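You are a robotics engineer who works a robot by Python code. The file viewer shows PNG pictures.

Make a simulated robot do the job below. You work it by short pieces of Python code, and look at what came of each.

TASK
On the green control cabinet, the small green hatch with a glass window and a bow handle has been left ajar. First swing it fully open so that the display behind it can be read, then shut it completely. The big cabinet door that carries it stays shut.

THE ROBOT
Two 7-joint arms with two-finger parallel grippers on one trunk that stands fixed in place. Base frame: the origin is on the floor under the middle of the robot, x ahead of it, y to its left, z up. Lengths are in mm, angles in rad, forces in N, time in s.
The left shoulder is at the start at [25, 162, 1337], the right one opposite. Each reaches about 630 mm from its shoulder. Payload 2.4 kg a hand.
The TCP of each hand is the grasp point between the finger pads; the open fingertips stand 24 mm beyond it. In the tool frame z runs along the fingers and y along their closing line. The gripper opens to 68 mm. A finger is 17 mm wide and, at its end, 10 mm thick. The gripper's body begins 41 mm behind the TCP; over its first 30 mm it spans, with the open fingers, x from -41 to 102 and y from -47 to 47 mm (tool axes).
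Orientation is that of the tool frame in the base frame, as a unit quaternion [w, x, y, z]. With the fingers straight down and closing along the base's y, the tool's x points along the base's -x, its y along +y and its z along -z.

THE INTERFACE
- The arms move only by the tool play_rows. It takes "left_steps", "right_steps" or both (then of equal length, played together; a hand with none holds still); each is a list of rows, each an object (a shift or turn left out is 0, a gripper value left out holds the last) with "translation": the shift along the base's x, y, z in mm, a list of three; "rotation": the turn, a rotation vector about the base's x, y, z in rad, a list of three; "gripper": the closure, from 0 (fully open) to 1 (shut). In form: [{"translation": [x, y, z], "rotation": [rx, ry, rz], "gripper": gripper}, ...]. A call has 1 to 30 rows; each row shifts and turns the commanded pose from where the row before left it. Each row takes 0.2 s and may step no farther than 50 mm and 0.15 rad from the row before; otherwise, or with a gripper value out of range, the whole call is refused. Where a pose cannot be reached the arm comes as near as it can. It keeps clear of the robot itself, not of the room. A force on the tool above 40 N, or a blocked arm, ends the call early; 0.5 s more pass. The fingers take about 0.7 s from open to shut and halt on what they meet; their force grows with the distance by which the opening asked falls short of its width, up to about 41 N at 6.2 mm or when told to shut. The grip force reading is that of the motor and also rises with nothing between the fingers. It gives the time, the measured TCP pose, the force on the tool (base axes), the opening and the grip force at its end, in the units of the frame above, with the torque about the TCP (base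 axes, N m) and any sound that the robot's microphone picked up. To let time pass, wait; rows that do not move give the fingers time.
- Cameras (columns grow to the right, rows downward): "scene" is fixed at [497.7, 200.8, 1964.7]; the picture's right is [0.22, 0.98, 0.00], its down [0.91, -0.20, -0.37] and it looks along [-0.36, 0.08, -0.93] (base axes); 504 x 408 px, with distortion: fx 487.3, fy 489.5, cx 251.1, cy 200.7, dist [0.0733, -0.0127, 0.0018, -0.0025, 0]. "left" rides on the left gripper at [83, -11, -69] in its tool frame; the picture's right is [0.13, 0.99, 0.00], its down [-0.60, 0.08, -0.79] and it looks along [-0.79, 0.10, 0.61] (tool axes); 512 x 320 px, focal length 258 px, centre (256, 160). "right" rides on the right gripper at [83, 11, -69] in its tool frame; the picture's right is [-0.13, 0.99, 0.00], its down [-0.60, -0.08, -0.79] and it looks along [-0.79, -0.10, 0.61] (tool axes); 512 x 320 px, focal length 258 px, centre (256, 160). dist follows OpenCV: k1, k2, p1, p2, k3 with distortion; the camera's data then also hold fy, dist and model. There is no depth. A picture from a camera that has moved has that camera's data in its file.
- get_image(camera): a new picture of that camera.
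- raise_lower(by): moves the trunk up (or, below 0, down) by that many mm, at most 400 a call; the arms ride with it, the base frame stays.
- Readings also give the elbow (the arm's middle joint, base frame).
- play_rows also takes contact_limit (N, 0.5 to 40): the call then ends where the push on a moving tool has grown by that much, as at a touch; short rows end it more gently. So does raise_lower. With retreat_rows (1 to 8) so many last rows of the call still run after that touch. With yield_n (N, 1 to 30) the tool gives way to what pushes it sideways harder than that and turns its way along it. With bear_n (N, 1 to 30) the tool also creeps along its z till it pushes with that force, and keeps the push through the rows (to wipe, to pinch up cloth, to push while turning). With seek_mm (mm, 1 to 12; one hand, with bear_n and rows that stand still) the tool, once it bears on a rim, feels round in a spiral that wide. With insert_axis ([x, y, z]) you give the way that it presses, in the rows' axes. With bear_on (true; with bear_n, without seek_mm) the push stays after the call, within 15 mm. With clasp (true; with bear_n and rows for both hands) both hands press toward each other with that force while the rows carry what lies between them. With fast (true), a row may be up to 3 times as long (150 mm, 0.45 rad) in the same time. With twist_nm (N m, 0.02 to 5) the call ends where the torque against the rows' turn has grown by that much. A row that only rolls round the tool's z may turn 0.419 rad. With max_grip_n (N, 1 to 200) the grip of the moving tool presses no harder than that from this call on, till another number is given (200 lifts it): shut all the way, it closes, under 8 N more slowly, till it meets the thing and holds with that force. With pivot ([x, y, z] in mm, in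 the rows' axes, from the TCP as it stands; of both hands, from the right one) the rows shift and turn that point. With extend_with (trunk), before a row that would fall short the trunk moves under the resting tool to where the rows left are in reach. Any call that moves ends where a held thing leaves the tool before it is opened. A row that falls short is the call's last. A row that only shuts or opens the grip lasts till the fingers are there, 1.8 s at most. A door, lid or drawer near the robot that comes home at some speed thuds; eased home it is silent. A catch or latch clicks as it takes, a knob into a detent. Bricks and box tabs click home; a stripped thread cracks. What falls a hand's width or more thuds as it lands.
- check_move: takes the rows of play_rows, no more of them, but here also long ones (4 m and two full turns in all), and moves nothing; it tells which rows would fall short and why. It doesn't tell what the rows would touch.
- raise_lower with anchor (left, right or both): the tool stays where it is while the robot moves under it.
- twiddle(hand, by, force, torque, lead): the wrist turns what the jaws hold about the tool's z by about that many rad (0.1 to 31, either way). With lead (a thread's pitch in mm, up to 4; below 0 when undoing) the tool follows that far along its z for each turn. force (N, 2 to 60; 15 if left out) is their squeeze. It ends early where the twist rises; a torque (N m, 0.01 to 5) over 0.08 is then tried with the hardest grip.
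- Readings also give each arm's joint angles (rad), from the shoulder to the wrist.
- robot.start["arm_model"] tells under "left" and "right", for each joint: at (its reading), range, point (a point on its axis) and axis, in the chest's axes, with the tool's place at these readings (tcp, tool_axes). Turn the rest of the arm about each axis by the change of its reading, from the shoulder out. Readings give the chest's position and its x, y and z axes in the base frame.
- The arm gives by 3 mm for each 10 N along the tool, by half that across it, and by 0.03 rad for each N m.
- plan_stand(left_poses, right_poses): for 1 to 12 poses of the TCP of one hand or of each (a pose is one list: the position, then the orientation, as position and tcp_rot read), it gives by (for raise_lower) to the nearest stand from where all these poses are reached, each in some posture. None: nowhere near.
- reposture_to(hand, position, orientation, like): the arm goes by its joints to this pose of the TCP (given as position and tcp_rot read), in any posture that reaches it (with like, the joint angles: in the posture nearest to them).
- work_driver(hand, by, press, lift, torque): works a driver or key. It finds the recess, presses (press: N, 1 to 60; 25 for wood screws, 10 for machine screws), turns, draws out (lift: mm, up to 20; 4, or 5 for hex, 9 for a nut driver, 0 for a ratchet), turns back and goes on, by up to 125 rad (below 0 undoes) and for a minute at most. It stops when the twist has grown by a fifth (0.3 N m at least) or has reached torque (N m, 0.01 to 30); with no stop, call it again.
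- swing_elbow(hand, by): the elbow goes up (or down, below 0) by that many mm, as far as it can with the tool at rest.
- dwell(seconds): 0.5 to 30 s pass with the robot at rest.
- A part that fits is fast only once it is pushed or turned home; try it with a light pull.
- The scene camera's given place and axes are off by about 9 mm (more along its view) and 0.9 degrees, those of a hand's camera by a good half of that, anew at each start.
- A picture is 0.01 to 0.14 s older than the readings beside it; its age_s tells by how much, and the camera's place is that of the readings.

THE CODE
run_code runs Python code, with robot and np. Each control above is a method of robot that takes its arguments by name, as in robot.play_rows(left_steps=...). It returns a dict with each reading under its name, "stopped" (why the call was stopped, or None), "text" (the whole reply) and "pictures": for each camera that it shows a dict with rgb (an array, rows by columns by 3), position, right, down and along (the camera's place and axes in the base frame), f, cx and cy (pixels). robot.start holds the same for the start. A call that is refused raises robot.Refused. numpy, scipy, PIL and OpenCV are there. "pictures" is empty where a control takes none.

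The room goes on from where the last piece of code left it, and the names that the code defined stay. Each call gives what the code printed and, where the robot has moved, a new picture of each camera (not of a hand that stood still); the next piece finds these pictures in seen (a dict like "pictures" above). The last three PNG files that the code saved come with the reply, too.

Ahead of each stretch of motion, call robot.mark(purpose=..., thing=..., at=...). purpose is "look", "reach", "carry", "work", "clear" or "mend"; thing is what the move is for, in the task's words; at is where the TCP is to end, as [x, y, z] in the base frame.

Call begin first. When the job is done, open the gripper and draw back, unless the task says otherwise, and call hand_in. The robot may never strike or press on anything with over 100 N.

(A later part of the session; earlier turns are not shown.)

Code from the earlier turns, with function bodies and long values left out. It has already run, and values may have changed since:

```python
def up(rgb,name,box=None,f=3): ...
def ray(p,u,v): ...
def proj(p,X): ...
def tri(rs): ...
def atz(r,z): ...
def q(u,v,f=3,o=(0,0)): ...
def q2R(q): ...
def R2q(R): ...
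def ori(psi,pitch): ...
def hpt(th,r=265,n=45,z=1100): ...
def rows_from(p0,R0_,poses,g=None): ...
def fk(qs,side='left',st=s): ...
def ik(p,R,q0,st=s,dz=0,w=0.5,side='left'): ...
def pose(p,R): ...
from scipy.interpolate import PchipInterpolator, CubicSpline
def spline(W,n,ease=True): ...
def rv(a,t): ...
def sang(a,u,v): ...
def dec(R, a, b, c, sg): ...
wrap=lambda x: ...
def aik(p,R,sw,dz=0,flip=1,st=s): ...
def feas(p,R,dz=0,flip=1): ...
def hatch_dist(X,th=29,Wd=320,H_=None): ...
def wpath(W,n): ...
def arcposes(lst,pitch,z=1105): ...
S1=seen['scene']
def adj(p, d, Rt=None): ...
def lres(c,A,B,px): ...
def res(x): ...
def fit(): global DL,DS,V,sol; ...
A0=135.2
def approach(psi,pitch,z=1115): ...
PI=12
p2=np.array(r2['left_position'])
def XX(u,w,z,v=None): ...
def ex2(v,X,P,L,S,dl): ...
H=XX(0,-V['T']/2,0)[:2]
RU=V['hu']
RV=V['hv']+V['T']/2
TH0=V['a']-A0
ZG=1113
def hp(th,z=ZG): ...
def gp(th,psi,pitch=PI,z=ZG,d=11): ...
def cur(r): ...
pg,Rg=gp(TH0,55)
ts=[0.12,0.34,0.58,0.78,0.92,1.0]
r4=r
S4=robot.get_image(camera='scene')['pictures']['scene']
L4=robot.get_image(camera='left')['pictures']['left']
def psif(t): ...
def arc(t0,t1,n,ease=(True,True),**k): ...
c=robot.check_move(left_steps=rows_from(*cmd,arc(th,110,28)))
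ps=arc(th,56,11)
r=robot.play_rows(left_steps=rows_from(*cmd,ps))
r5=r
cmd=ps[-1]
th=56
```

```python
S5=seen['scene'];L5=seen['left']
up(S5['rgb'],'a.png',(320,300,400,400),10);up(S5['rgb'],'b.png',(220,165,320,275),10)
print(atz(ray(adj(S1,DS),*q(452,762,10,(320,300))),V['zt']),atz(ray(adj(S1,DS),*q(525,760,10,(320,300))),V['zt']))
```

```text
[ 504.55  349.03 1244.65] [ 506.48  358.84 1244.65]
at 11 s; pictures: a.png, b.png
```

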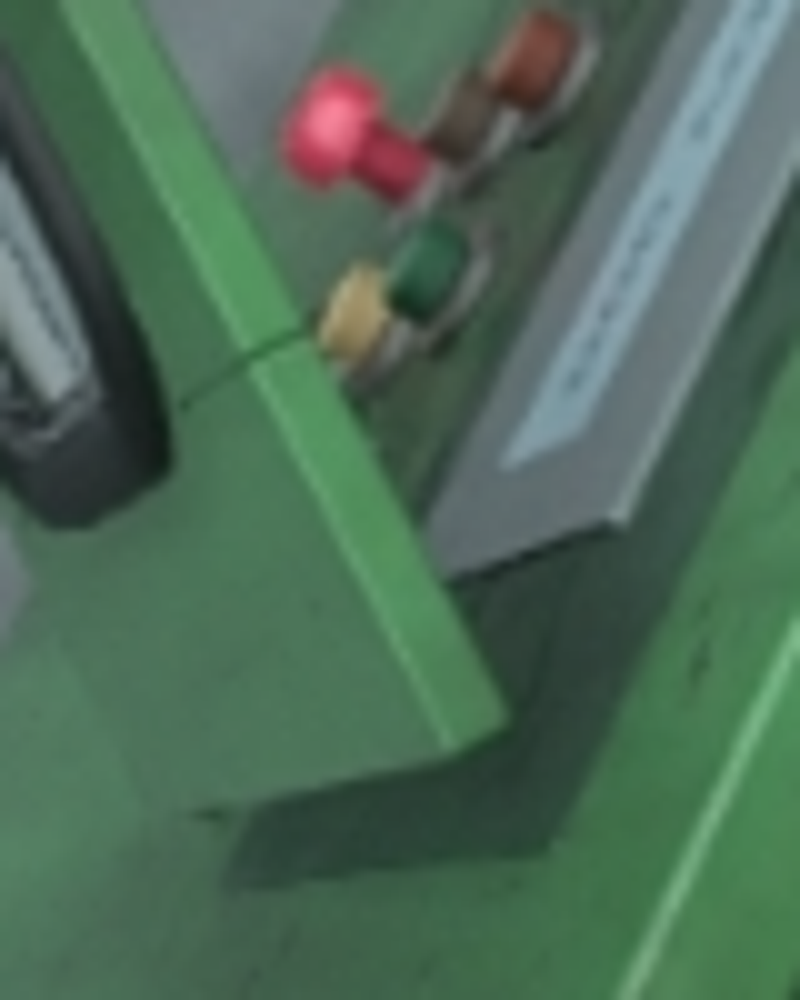

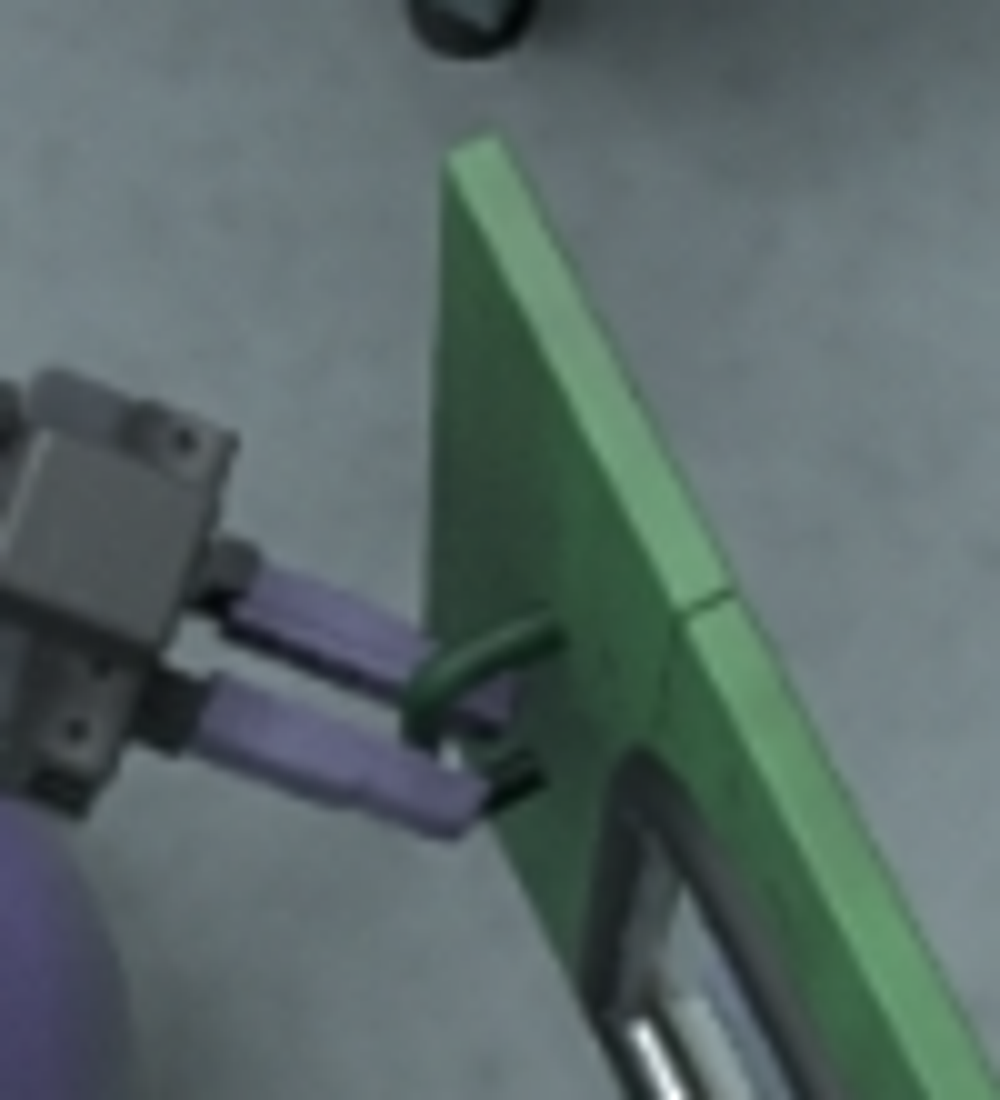

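```python
SA=adj(S5,DS)
def hang(px): 
    P=atz(ray(SA,*px),V['zt']);d=P[:2]-H;return np.degrees(np.arctan2(d[1],d[0]))%360-A0,np.linalg.norm(d)
H=np.array([V['Ox'],V['Oy']]);RV=V['hv']
print(hang(q(445,157,10,(220,165))),hang(q(680,618,10,(220,165))))
def barpos(r,d=11):
    p,R=cur(r);b=p+R.apply([0,0,d]);v=b[:2]-H;rad=np.linalg.norm(v);er=v/rad;et=np.array([-er[1],er[0]]);F=np.array(r.get('left_mean force',r['left_contact_force']))[:2]
    return dict(theta=round(float(np.degrees(np.arctan2(v[1],v[0])-np.arctan2(RV,RU))%360-A0),2),rad=round(float(rad),1),Fr=round(float(F@er),1),Ft=round(float(F@et),1))
print(barpos(r4),barpos(r5),np.hypot(RU,RV))
ps=arc(th,84,12)
print(robot.check_move(left_steps=rows_from(*cmd,ps+arc(84,110,10)))['text'])
assert robot.check_move(left_steps=rows_from(*cmd,ps))['text'].startswith('every')
robot.mark(purpose='work',thing='small green hatch: swing it fully open',at=[float(v) for v in ps[-1][0]])
r=robot.play_rows(left_steps=rows_from(*cmd,ps));print(r['text']);r6=r;cmd=ps[-1];th=84;print(cmd[0],np.array(R2q(cmd[1])),barpos(r))
```

```text
(np.float64(56.382384054692665), np.float64(323.6409621496652)) (np.float64(56.461789557748205), np.float64(237.16296228394086))
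{'theta': 29.58, 'rad': 273.6, 'Fr': 0.1, 'Ft': -0.1} {'theta': 56.57, 'rad': 274.2, 'Fr': 7.5, 'Ft': 0.3} 273.43655090026004
every row is in reach
time_s: 13.8
left_position: [304.6, 145.9, 1115.3]
left_tcp_rot: [0.541, -0.402, 0.665, 0.322]
left_contact_force: [-0.2, 1.4, 0.8]
left_moment: [-0.09, -0.28, 0.06]
left_opening: 9.1
left_grip_force: 16.2
left_joint angles: [0.093, 0.005, -0.714, 1.869, -1.396, -1.864, 1.272]
left_elbow: [60.5, 146.3, 1098.8]
right_position: [326.9, 12.2, 1310.3]
right_tcp_rot: [-0.001, -0.001, 1.0, -0.001]
right_contact_force: [-0.4, 0.1, -0.5]
right_moment: [0.03, 0.0, -0.01]
right_opening: 68.0
right_grip_force: 0.0
right_joint angles: [1.974, 0.225, -1.494, 1.503, -1.204, 1.752, -1.817]
right_elbow: [246.8, -191.4, 1428.1]
left joints allow a turn about the tool's z of: [1.222, 0.0]
trunk travel left (down, up): [-550.0, 300.0]
chest position: [10.4, 0.9, 1337.4]
chest axes: [[0.9997, 0.0, -0.0227], [0.0, 1.0, -0.0002], [0.0227, 0.0002, 0.9997]]
[ 304.81  147.03 1115.29] [ 0.54 -0.4   0.66  0.33] {'theta': 84.15, 'rad': 274.4, 'Fr': -0.8, 'Ft': -1.1}
at 14 s; pictures: scene, left
```

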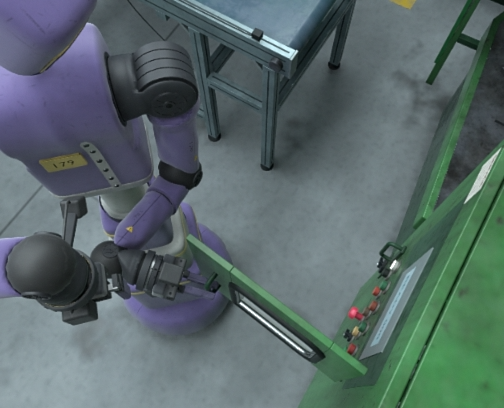

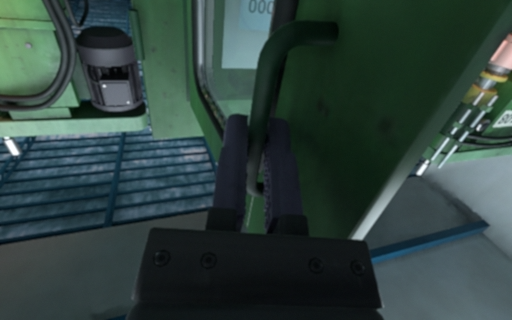

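```python
S6=seen['scene'];L6=seen['left']
ps=arc(th,110,26,ease=(False,False))
c=robot.check_move(left_steps=rows_from(*cmd,ps));print(c['text'])
assert c['text'].startswith('every')
robot.mark(purpose='work',thing='small green hatch: swing it fully open',at=[float(v) for v in ps[-1][0]])
r=robot.play_rows(left_steps=rows_from(*cmd,ps),contact_limit=6);print(r['text']);r7=r;print(ps[-1][0],barpos(r))
```

```text
every row is in reach
time_s: 19.8
left_position: [409.3, 79.4, 1115.8]
left_tcp_rot: [0.505, -0.474, 0.611, 0.384]
left_contact_force: [-0.5, 1.4, 3.5]
left_moment: [0.0, -0.13, 0.09]
left_opening: 9.0
left_grip_force: 17.3
left_joint angles: [0.812, -0.405, -0.614, 0.59, -1.119, -1.951, 1.803]
left_elbow: [190.7, 52.7, 1200.6]
right_position: [325.5, 12.5, 1311.1]
right_tcp_rot: [-0.001, -0.001, 1.0, -0.001]
right_contact_force: [-0.6, -0.1, -0.2]
right_moment: [0.01, -0.02, 0.0]
right_opening: 68.0
right_grip_force: 0.1
right_joint angles: [1.974, 0.225, -1.494, 1.501, -1.204, 1.752, -1.819]
right_elbow: [246.8, -191.4, 1428.1]
left joints allow a turn about the tool's z of: [1.571, -0.175]
trunk travel left (down, up): [-550.0, 300.0]
chest position: [9.8, -0.7, 1336.9]
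chest axes: [[0.9997, 0.0, -0.0227], [0.0, 1.0, 0.0003], [0.0227, -0.0003, 0.9997]]
stopped in row 26 (left hand): the force on the tool changed by as much as was asked; the commanded pose now lies on the row's line, as far along as the tool got
[ 411.     80.43 1115.29] {'theta': 109.73, 'rad': 274.9, 'Fr': -1.2, 'Ft': -0.9}
at 20 s; pictures: scene, left
```

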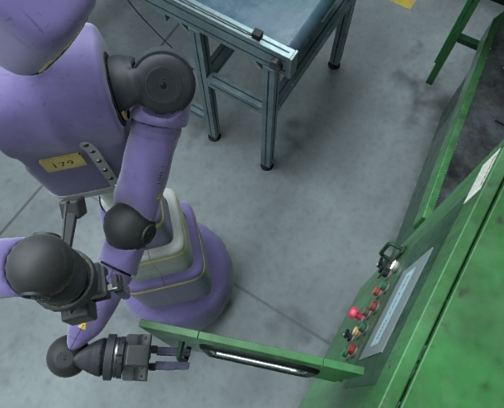

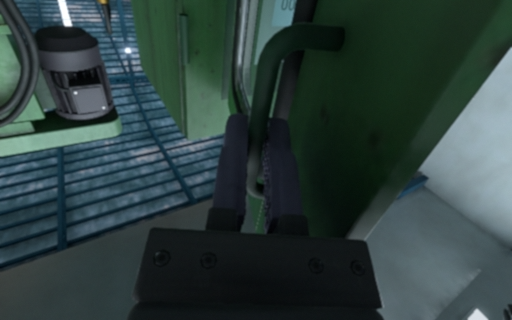

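```python
S7=seen['scene'];L7=seen['left']
up(S7['rgb'],'a.png',(95,300,215,400),10);up(S7['rgb'],'b.png',(300,320,400,400),10)
pc,Rc=cur(r7);zt=Rc.apply([0,0,1]);print(np.degrees(np.arctan2(zt[1],zt[0])),np.degrees(-np.arcsin(zt[2])),Rc.apply([0,1,0]))
for t1,psi1 in ((112,73),(113,72),(114,72),(115,70),(116,70),(120,72)):
    ps=[gp(109.7+(t1-109.7)*u,75+(psi1-75)*u) for u in np.linspace(0,1,9)[1:]]
    print(t1,psi1,robot.check_move(left_steps=rows_from(*gp(109.7,75),ps))['text'])
for t1,psi1 in ((115,75),(120,78),(120,75),(125,80)):
    print(t1,psi1,robot.plan_stand(left_poses=[pose(*gp(t1,psi1))])['text'])
```

```text
75.05271678342417 11.269411058609856 [-0.97  0.26 -0.01]
112 73 every row is in reach
113 72 every row is in reach
114 72 every row is in reach
115 70 every row is in reach
116 70 left hand would fall short: row 7 (row 7: joint 2 at its end (1 is at the shoulder); short by 4.0 mm and 0.0 rad; the last pose is in reach with the trunk moved by -50.0 mm; with extend_with the robot looks for a place from which the rows are in reach)
120 72 left hand would fall short: row 3, 4, 5, 6, 7, 8 (row 3: joint 2 at its end (1 is at the shoulder); short by 5.0 mm and 0.0 rad; the last pose is in reach with the trunk moved by -100.0 mm; with extend_with the robot looks for a place from which the rows are in reach)
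115 75 by: None
120 78 by: None
120 75 by: None
125 80 by: None
at 20 s; pictures: scene, a.png, b.png
```

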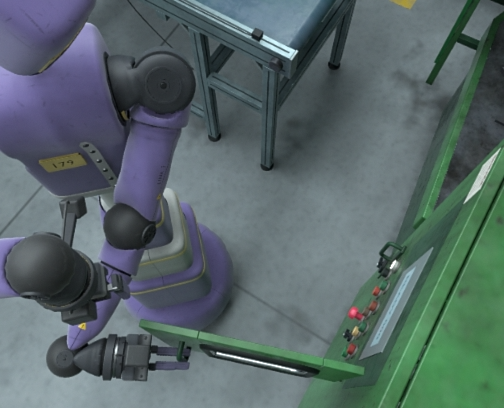

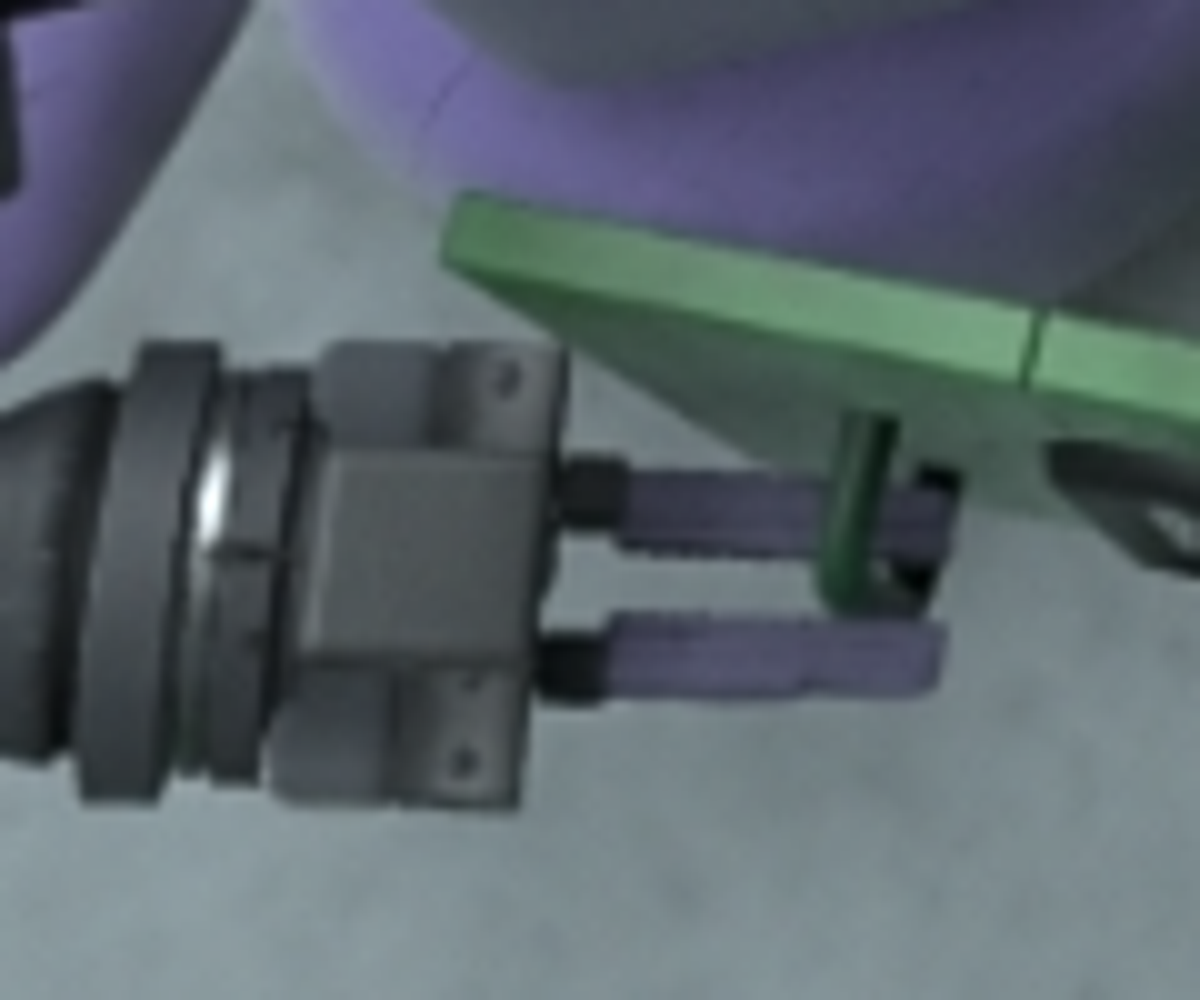

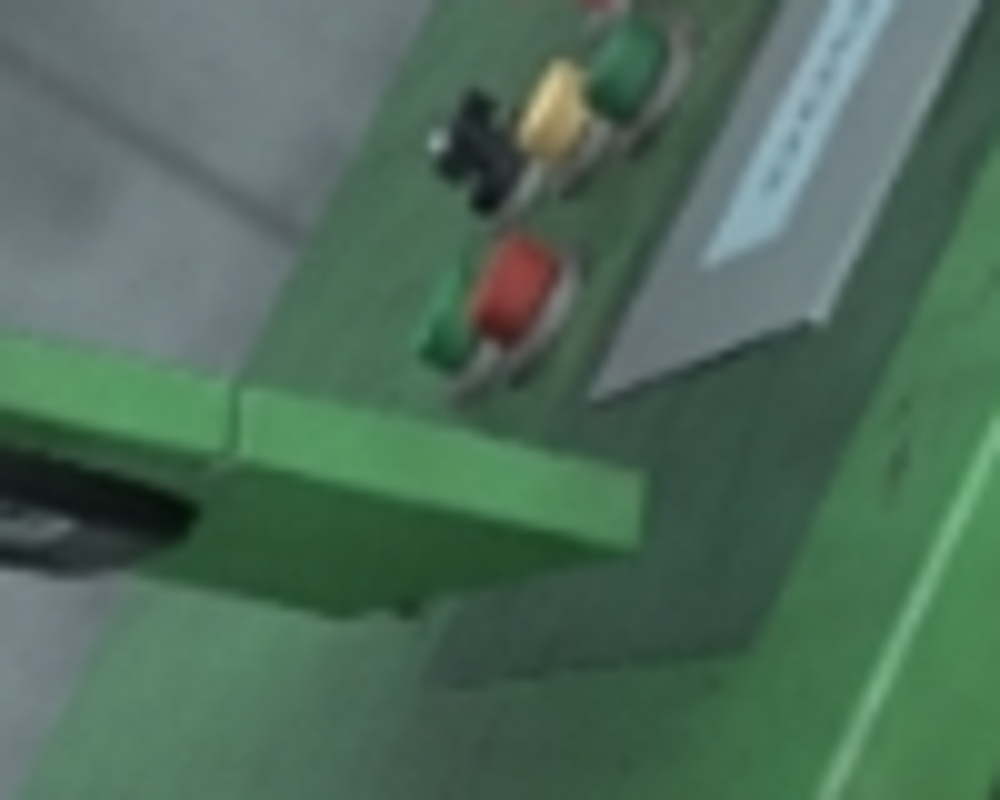

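```python
f=lambda u,w:q(u,w,10,(95,300))
print(hang(f(438,265)),hang(f(1024,388)))
def toolpt(px,x):
    o,d=ray(SA,*px);o=Rc.inv().apply(o-pc);d=Rc.inv().apply(d);return o+d*(x-o[0])/d[0]
for x in (-12,-20,-28): print(x,toolpt(f(568,345),x),toolpt(f(520,808),x))
print('tips',toolpt(f(950,515),-8),toolpt(f(942,660),-8),'finger root',toolpt(f(622,510),-8))
E=np.array([hpt(109.7,V['W'],0,z) for z in (1020,1100,1140,1170)]);print(Rc.inv().apply(E-pc),(proj(SA,E)-[95,300])*10)
```

```text
(np.float64(109.90539296686902), np.float64(325.0189610162713)) (np.float64(109.90020579189238), np.float64(238.38218302847292))
-12 [-12.    35.64 -41.8 ] [-12.   -34.35 -41.07]
-20 [-20.    34.68 -41.69] [-20.   -34.65 -40.97]
-28 [-28.    33.72 -41.58] [-28.   -34.96 -40.87]
tips [-8.   12.14 22.91] [ -8.   -10.18  23.51] finger root [ -8.    10.84 -30.28]
[[100.28  35.94 -14.76]
 [ 21.83  35.18 -30.39]
 [-17.4   34.8  -38.21]
 [-46.82  34.52 -44.07]] [[716.35 425.96]
 [635.85 375.53]
 [590.01 346.86]
 [552.74 323.58]]
at 20 s; pictures: none, as the robot has not moved
```

```python
ps=[gp(109.7+(111.7-109.7)*u,75+(74-75)*u) for u in np.linspace(0,1,6)[1:]]
rows=rows_from(*gp(109.7,75),ps)
c=robot.check_move(left_steps=rows);print(c['text'])
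assert c['text'].startswith('every')
robot.mark(purpose='work',thing='small green hatch: swing it fully open',at=[float(v) for v in ps[-1][0]])
r=robot.play_rows(left_steps=rows,contact_limit=8);print(r['text']);r8=r;print(ps[-1][0],barpos(r))
```

```text
every row is in reach
time_s: 21.3
left_position: [409.8, 79.0, 1115.8]
left_tcp_rot: [0.504, -0.475, 0.611, 0.384]
left_contact_force: [-5.9, 2.0, 2.5]
left_moment: [0.16, -0.18, 0.22]
left_opening: 9.0
left_grip_force: 16.6
left_joint angles: [0.845, -0.408, -0.646, 0.536, -1.059, -1.948, 1.831]
left_elbow: [196.0, 52.7, 1208.7]
right_position: [325.3, 12.3, 1311.0]
right_tcp_rot: [-0.001, -0.001, 1.0, -0.001]
right_contact_force: [0.3, -0.2, 0.3]
right_moment: [0.01, 0.0, 0.02]
right_opening: 68.0
right_grip_force: 0.1
right_joint angles: [1.972, 0.223, -1.496, 1.492, -1.206, 1.752, -1.826]
right_elbow: [245.9, -191.6, 1432.5]
left joints allow a turn about the tool's z of: [1.571, -0.175]
trunk travel left (down, up): [-550.0, 300.0]
chest position: [8.7, 0.1, 1337.4]
chest axes: [[0.9998, -0.0001, -0.0212], [0.0001, 1.0, 0.0004], [0.0212, -0.0004, 0.9998]]
stopped in row 5 (left hand): the force on the tool changed by as much as was asked; the commanded pose now lies on the row's line, as far along as the tool got
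[ 418.51   77.91 1115.29] {'theta': 109.86, 'rad': 275.2, 'Fr': 0.1, 'Ft': -6.2}
at 21 s; pictures: scene
```

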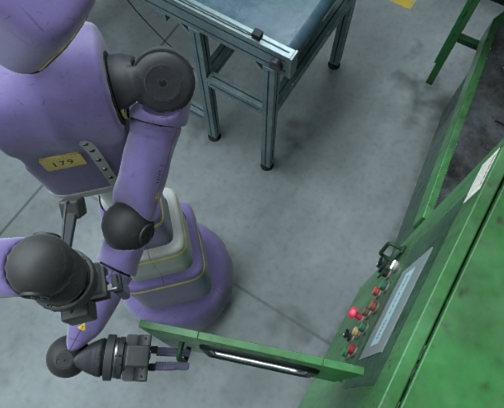

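```python
r=robot.dwell(seconds=2.0);r9=r;print(r['left_position'],r.get('left_mean force'),barpos(r))
for rr in (r4,r5,r6,r7,r8,r9):
    P,M=fk(rr['left_joint angles'],'left',rr);print(P[-1]-rr['left_position'],np.degrees(np.arctan2(M[1,2],M[0,2])),barpos(rr))
for t0,ps0 in ((111.3,74.2),(109.9,74.9)):
    ps=arc(109.9,0,30)
    print(robot.check_move(left_steps=rows_from(*gp(t0,ps0),ps))['text'])
```

```text
[409.4, 79.2, 1115.8] [-5.06, 1.21, 2.45] {'theta': 109.77, 'rad': 275.1, 'Fr': 0.6, 'Ft': -5.2}
[-3.1  -3.71  1.98] 54.85999049180552 {'theta': 29.58, 'rad': 273.6, 'Fr': 0.1, 'Ft': -0.1}
[-3.97 -1.15  1.49] 57.522982043667675 {'theta': 56.57, 'rad': 274.2, 'Fr': 7.5, 'Ft': 0.3}
[-3.33 -1.43  2.25] 61.832742375995984 {'theta': 84.15, 'rad': 274.4, 'Fr': -0.8, 'Ft': -1.1}
[-4.19 -2.49  1.25] 75.15585226743828 {'theta': 109.73, 'rad': 274.9, 'Fr': -1.2, 'Ft': -0.9}
[-3.11 -1.53  1.63] 75.16305789765818 {'theta': 109.86, 'rad': 275.2, 'Fr': 0.1, 'Ft': -6.2}
[-4.61 -2.83  1.83] 74.90466203799608 {'theta': 109.77, 'rad': 275.1, 'Fr': 0.6, 'Ft': -5.2}
every row is in reach
every row is in reach
at 23 s; pictures: scene
```

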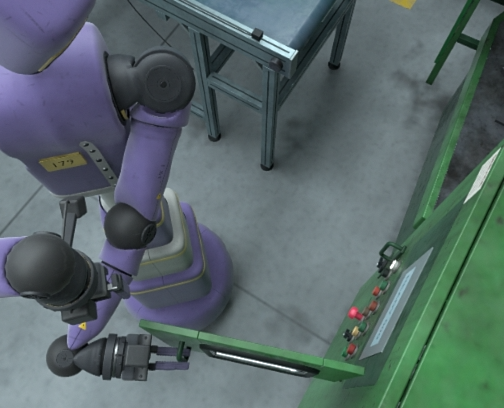

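```python
cmd=gp(110.6,74.6)
ps=arc(110,78,13)
rows=rows_from(*cmd,ps)
assert robot.check_move(left_steps=rows)['text'].startswith('every')
robot.mark(purpose='work',thing='small green hatch: shut it',at=[float(v) for v in ps[-1][0]])
r=robot.play_rows(left_steps=rows);print(r['text']);r10=r;cmd=ps[-1];th=78;print(cmd[0],np.array(R2q(cmd[1])),barpos(r))
print(np.degrees((cur(r)[1]*cmd[1].inv()).as_rotvec()))
```

```text
time_s: 26.2
left_position: [283.1, 168.7, 1115.7]
left_tcp_rot: [0.543, -0.393, 0.674, 0.312]
left_contact_force: [0.6, 0.0, 0.0]
left_moment: [-0.26, -0.2, -0.05]
left_opening: 9.1
left_grip_force: 17.0
left_joint angles: [-0.077, 0.03, -0.63, 2.033, -1.438, -1.733, 1.236]
left_elbow: [24.9, 154.9, 1100.1]
right_position: [328.7, 14.3, 1310.6]
right_tcp_rot: [-0.002, -0.001, 1.0, -0.001]
right_contact_force: [0.2, -0.5, -0.4]
right_moment: [0.01, -0.02, -0.01]
right_opening: 68.0
right_grip_force: 0.0
right_joint angles: [1.974, 0.225, -1.496, 1.501, -1.204, 1.752, -1.819]
right_elbow: [249.4, -190.4, 1429.3]
left joints allow a turn about the tool's z of: [4.189, -0.349]
trunk travel left (down, up): [-550.0, 300.0]
chest position: [9.5, 0.1, 1337.4]
chest axes: [[0.9997, 0.0, -0.0225], [0.0, 1.0, -0.0006], [0.0225, 0.0006, 0.9997]]
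[ 285.54  168.52 1115.29] [ 0.54 -0.39  0.67  0.32] {'theta': 77.69, 'rad': 275.2, 'Fr': -0.5, 'Ft': 0.4}
[-0.61 -0.07 -0.76]
at 26 s; pictures: scene, left
```

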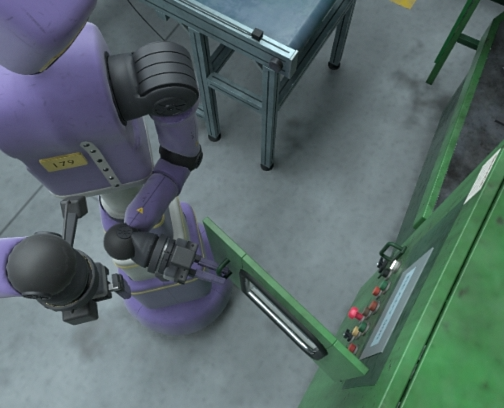

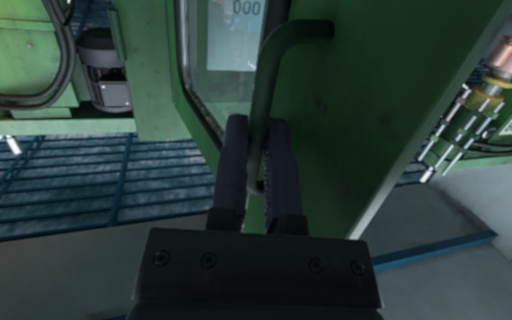

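```python
ps=arc(78,4,28)
off=np.array([-1.6,0.6,0])
ps2=[(p+off*max(0,1-(i+1)/10),R) for i,(p,R) in enumerate(ps)]
rows=rows_from(cmd[0]+off,cmd[1],ps2)
assert robot.check_move(left_steps=rows)['text'].startswith('every')
robot.mark(purpose='work',thing='small green hatch: shut it',at=[float(v) for v in ps[-1][0]])
r=robot.play_rows(left_steps=rows);print(r['text']);r11=r;cmd=ps[-1];th=4;print(cmd[0],np.array(R2q(cmd[1])),barpos(r))
```

```text
time_s: 32.0
left_position: [273.9, 499.1, 1115.5]
left_tcp_rot: [0.586, -0.287, 0.722, 0.231]
left_contact_force: [3.1, -3.0, 1.1]
left_moment: [0.09, -0.05, -0.07]
left_opening: 9.1
left_grip_force: 16.4
left_joint angles: [-0.806, 0.942, 0.442, 1.859, -0.59, -0.723, 1.803]
left_elbow: [-57.1, 359.2, 1233.1]
right_position: [327.0, 14.0, 1309.8]
right_tcp_rot: [-0.002, -0.001, 1.0, -0.002]
right_contact_force: [-0.2, 1.0, 0.2]
right_moment: [-0.01, 0.01, 0.02]
right_opening: 68.0
right_grip_force: 0.0
right_joint angles: [1.974, 0.227, -1.494, 1.503, -1.204, 1.752, -1.819]
right_elbow: [246.3, -188.7, 1428.7]
left joints allow a turn about the tool's z of: [5.236, -5.585]
trunk travel left (down, up): [-550.0, 300.0]
chest position: [10.4, 2.1, 1338.3]
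chest axes: [[0.9997, -0.0003, -0.0232], [0.0003, 1.0, -0.0013], [0.0232, 0.0013, 0.9997]]
[ 273.33  499.38 1115.29] [ 0.58 -0.29  0.72  0.24] {'theta': 3.99, 'rad': 272.6, 'Fr': -4.3, 'Ft': 0.7}
at 32 s; pictures: scene, left
```

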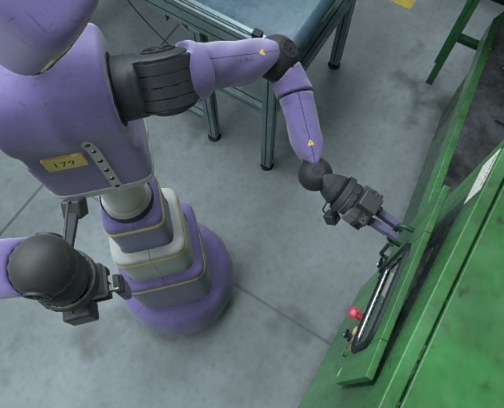

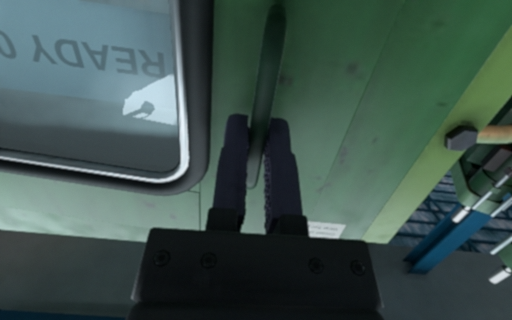

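```python
S11=seen['scene']
ts=np.linspace(4,-3,13)[1:];psi_c=psif(4)
ps=[]
for i,t in enumerate(ts):
    p,R=gp(t,psi_c);er=np.r_[hp(t)[:2]-H,0];er/=np.linalg.norm(er);ps.append((p-er*min(1.3,0.3*(i+1)),R))
rows=rows_from(*cmd,ps)
assert robot.check_move(left_steps=rows)['text'].startswith('every')
robot.mark(purpose='work',thing='small green hatch: shut it',at=[float(v) for v in gp(0,psi_c)[0]])
r=robot.play_rows(left_steps=rows,contact_limit=10);print(r['text']);r12=r;print(barpos(r))
```

```text
time_s: 34.6
left_position: [286.7, 513.9, 1115.2]
left_tcp_rot: [0.585, -0.288, 0.722, 0.232]
left_contact_force: [-2.9, -3.3, 2.7]
left_moment: [0.04, -0.01, -0.03]
left_opening: 9.1
left_grip_force: 17.3
left_joint angles: [-0.726, 1.009, 0.384, 1.752, -0.565, -0.695, 1.831]
left_elbow: [-35.4, 370.1, 1229.0]
right_position: [326.1, 13.4, 1309.1]
right_tcp_rot: [-0.001, -0.001, 1.0, -0.001]
right_contact_force: [-0.1, 0.1, 0.6]
right_moment: [0.0, 0.0, -0.01]
right_opening: 68.0
right_grip_force: 0.1
right_joint angles: [1.972, 0.222, -1.497, 1.491, -1.208, 1.752, -1.827]
right_elbow: [246.8, -191.0, 1427.0]
left joints allow a turn about the tool's z of: [5.236, -5.585]
trunk travel left (down, up): [-550.0, 300.0]
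chest position: [7.8, 1.3, 1337.8]
chest axes: [[0.9998, 0.0001, -0.0208], [-0.0001, 1.0, -0.0006], [0.0208, 0.0006, 0.9998]]
heard: click
stopped in row 11 (left hand): the force on the tool changed by as much as was asked; the commanded pose now lies on the row's line, as far along as the tool got
{'theta': -0.13, 'rad': 271.4, 'Fr': 0.1, 'Ft': 4.4}
at 35 s; pictures: scene, left
```

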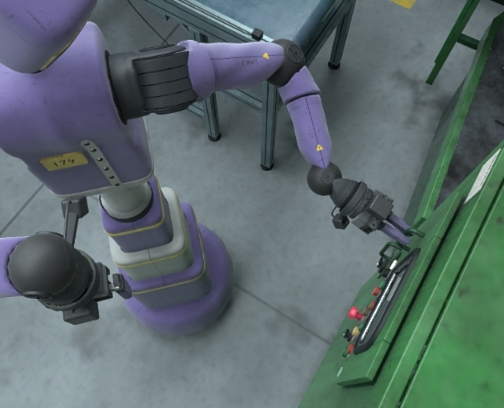

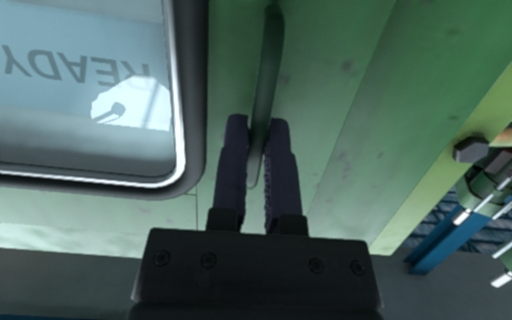

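```python
pc,Rc=cur(r12);zt=Rc.apply([0,0,1])
steps=[5,12,20,24,24,18,7];gs=[0.55,0.55,0.45,0.25,0.05,0,0]
rows=[{'gripper':0.55}]+[{'translation':[float(v) for v in -zt*d],'gripper':g} for d,g in zip(steps,gs)]
c=robot.check_move(left_steps=rows);print(c['text']);assert c['text'].startswith('every')
robot.mark(purpose='clear',thing='bow handle of the small green hatch',at=[float(v) for v in pc-zt*sum(steps)])
r=robot.play_rows(left_steps=rows);print(r['text']);r13=r
S13=robot.get_image(camera='scene')['pictures']['scene']
up(S13['rgb'],'a.png',(310,190,470,408),6)
d=np.abs(S13['rgb'].astype(int)-S1['rgb'].astype(int)).sum(2);up(np.clip(d*3,0,255).astype(np.uint8),'b.png',None,2)
```

```text
every row is in reach
time_s: 37.9
left_position: [208.1, 443.4, 1137.3]
left_tcp_rot: [0.584, -0.288, 0.721, 0.236]
left_contact_force: [-1.0, 0.5, -0.1]
left_moment: [0.01, 0.03, -0.02]
left_opening: 68.1
left_grip_force: 0.0
left_joint angles: [-0.991, 0.565, 0.621, 2.272, -0.564, -0.73, 1.499]
left_elbow: [-130.3, 301.7, 1216.4]
right_position: [326.5, 13.7, 1309.2]
right_tcp_rot: [-0.002, -0.001, 1.0, -0.002]
right_contact_force: [1.3, 0.8, 0.2]
right_moment: [0.02, 0.03, -0.02]
right_opening: 68.0
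right_grip_force: 0.0
right_joint angles: [1.972, 0.227, -1.496, 1.492, -1.206, 1.754, -1.827]
right_elbow: [242.0, -193.7, 1429.3]
left joints allow a turn about the tool's z of: [4.712, -3.491]
trunk travel left (down, up): [-550.0, 300.0]
chest position: [8.3, 2.4, 1337.1]
chest axes: [[0.9998, -0.0001, -0.0213], [0.0, 1.0, -0.0017], [0.0213, 0.0017, 0.9998]]
at 38 s; pictures: scene, left, a.png, b.png
```

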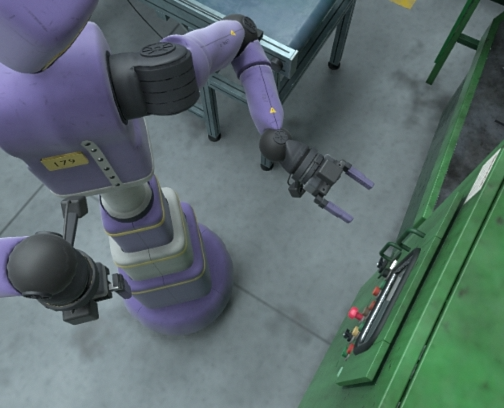

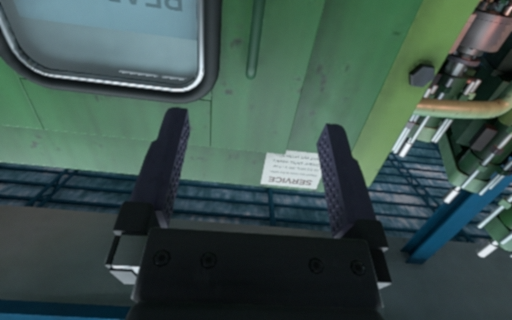

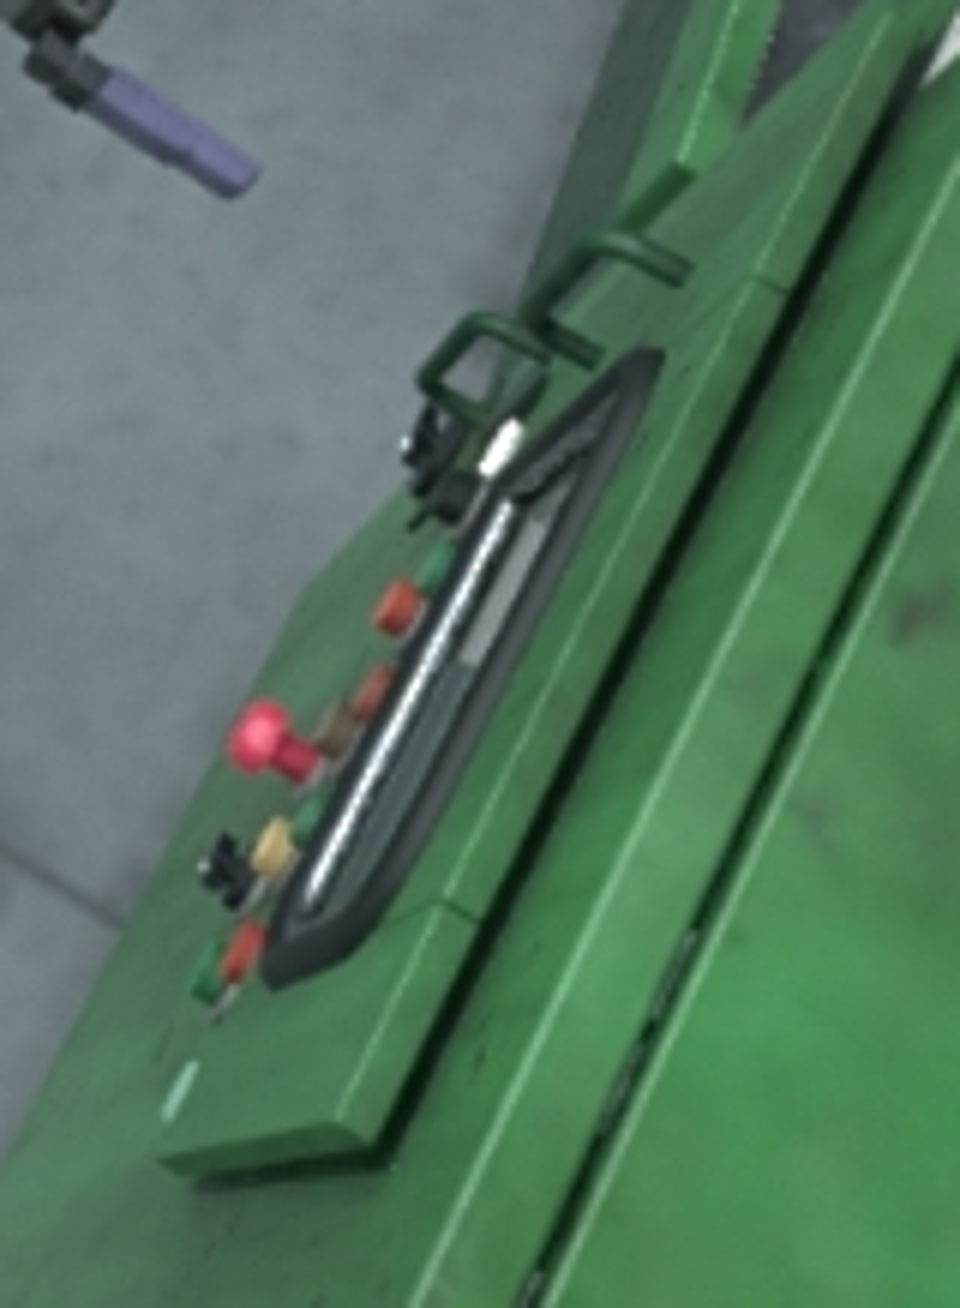

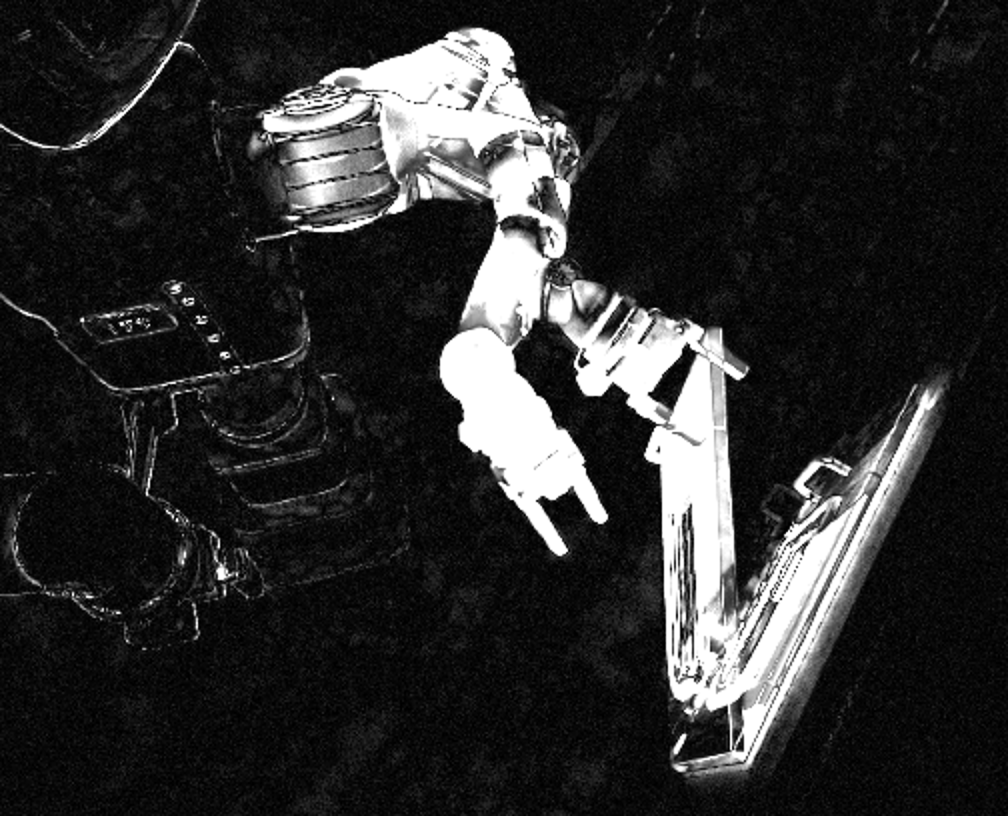

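```python
f=lambda u,w:q(u,w,6,(310,190))
def ang(a,b):
    d=atz(ray(SA,*f(*b)),V['zt'])-atz(ray(SA,*f(*a)),V['zt']);return np.degrees(np.arctan2(d[1],d[0]))
print('hatch',ang((338,1118),(886,15)),'door',ang((412,1305),(958,163)))
```

```text
hatch 135.1770026387883 door 135.05128375859204
at 38 s; pictures: none, as the robot has not moved
```

Request:
hand_in()

```text
Handed in.
```

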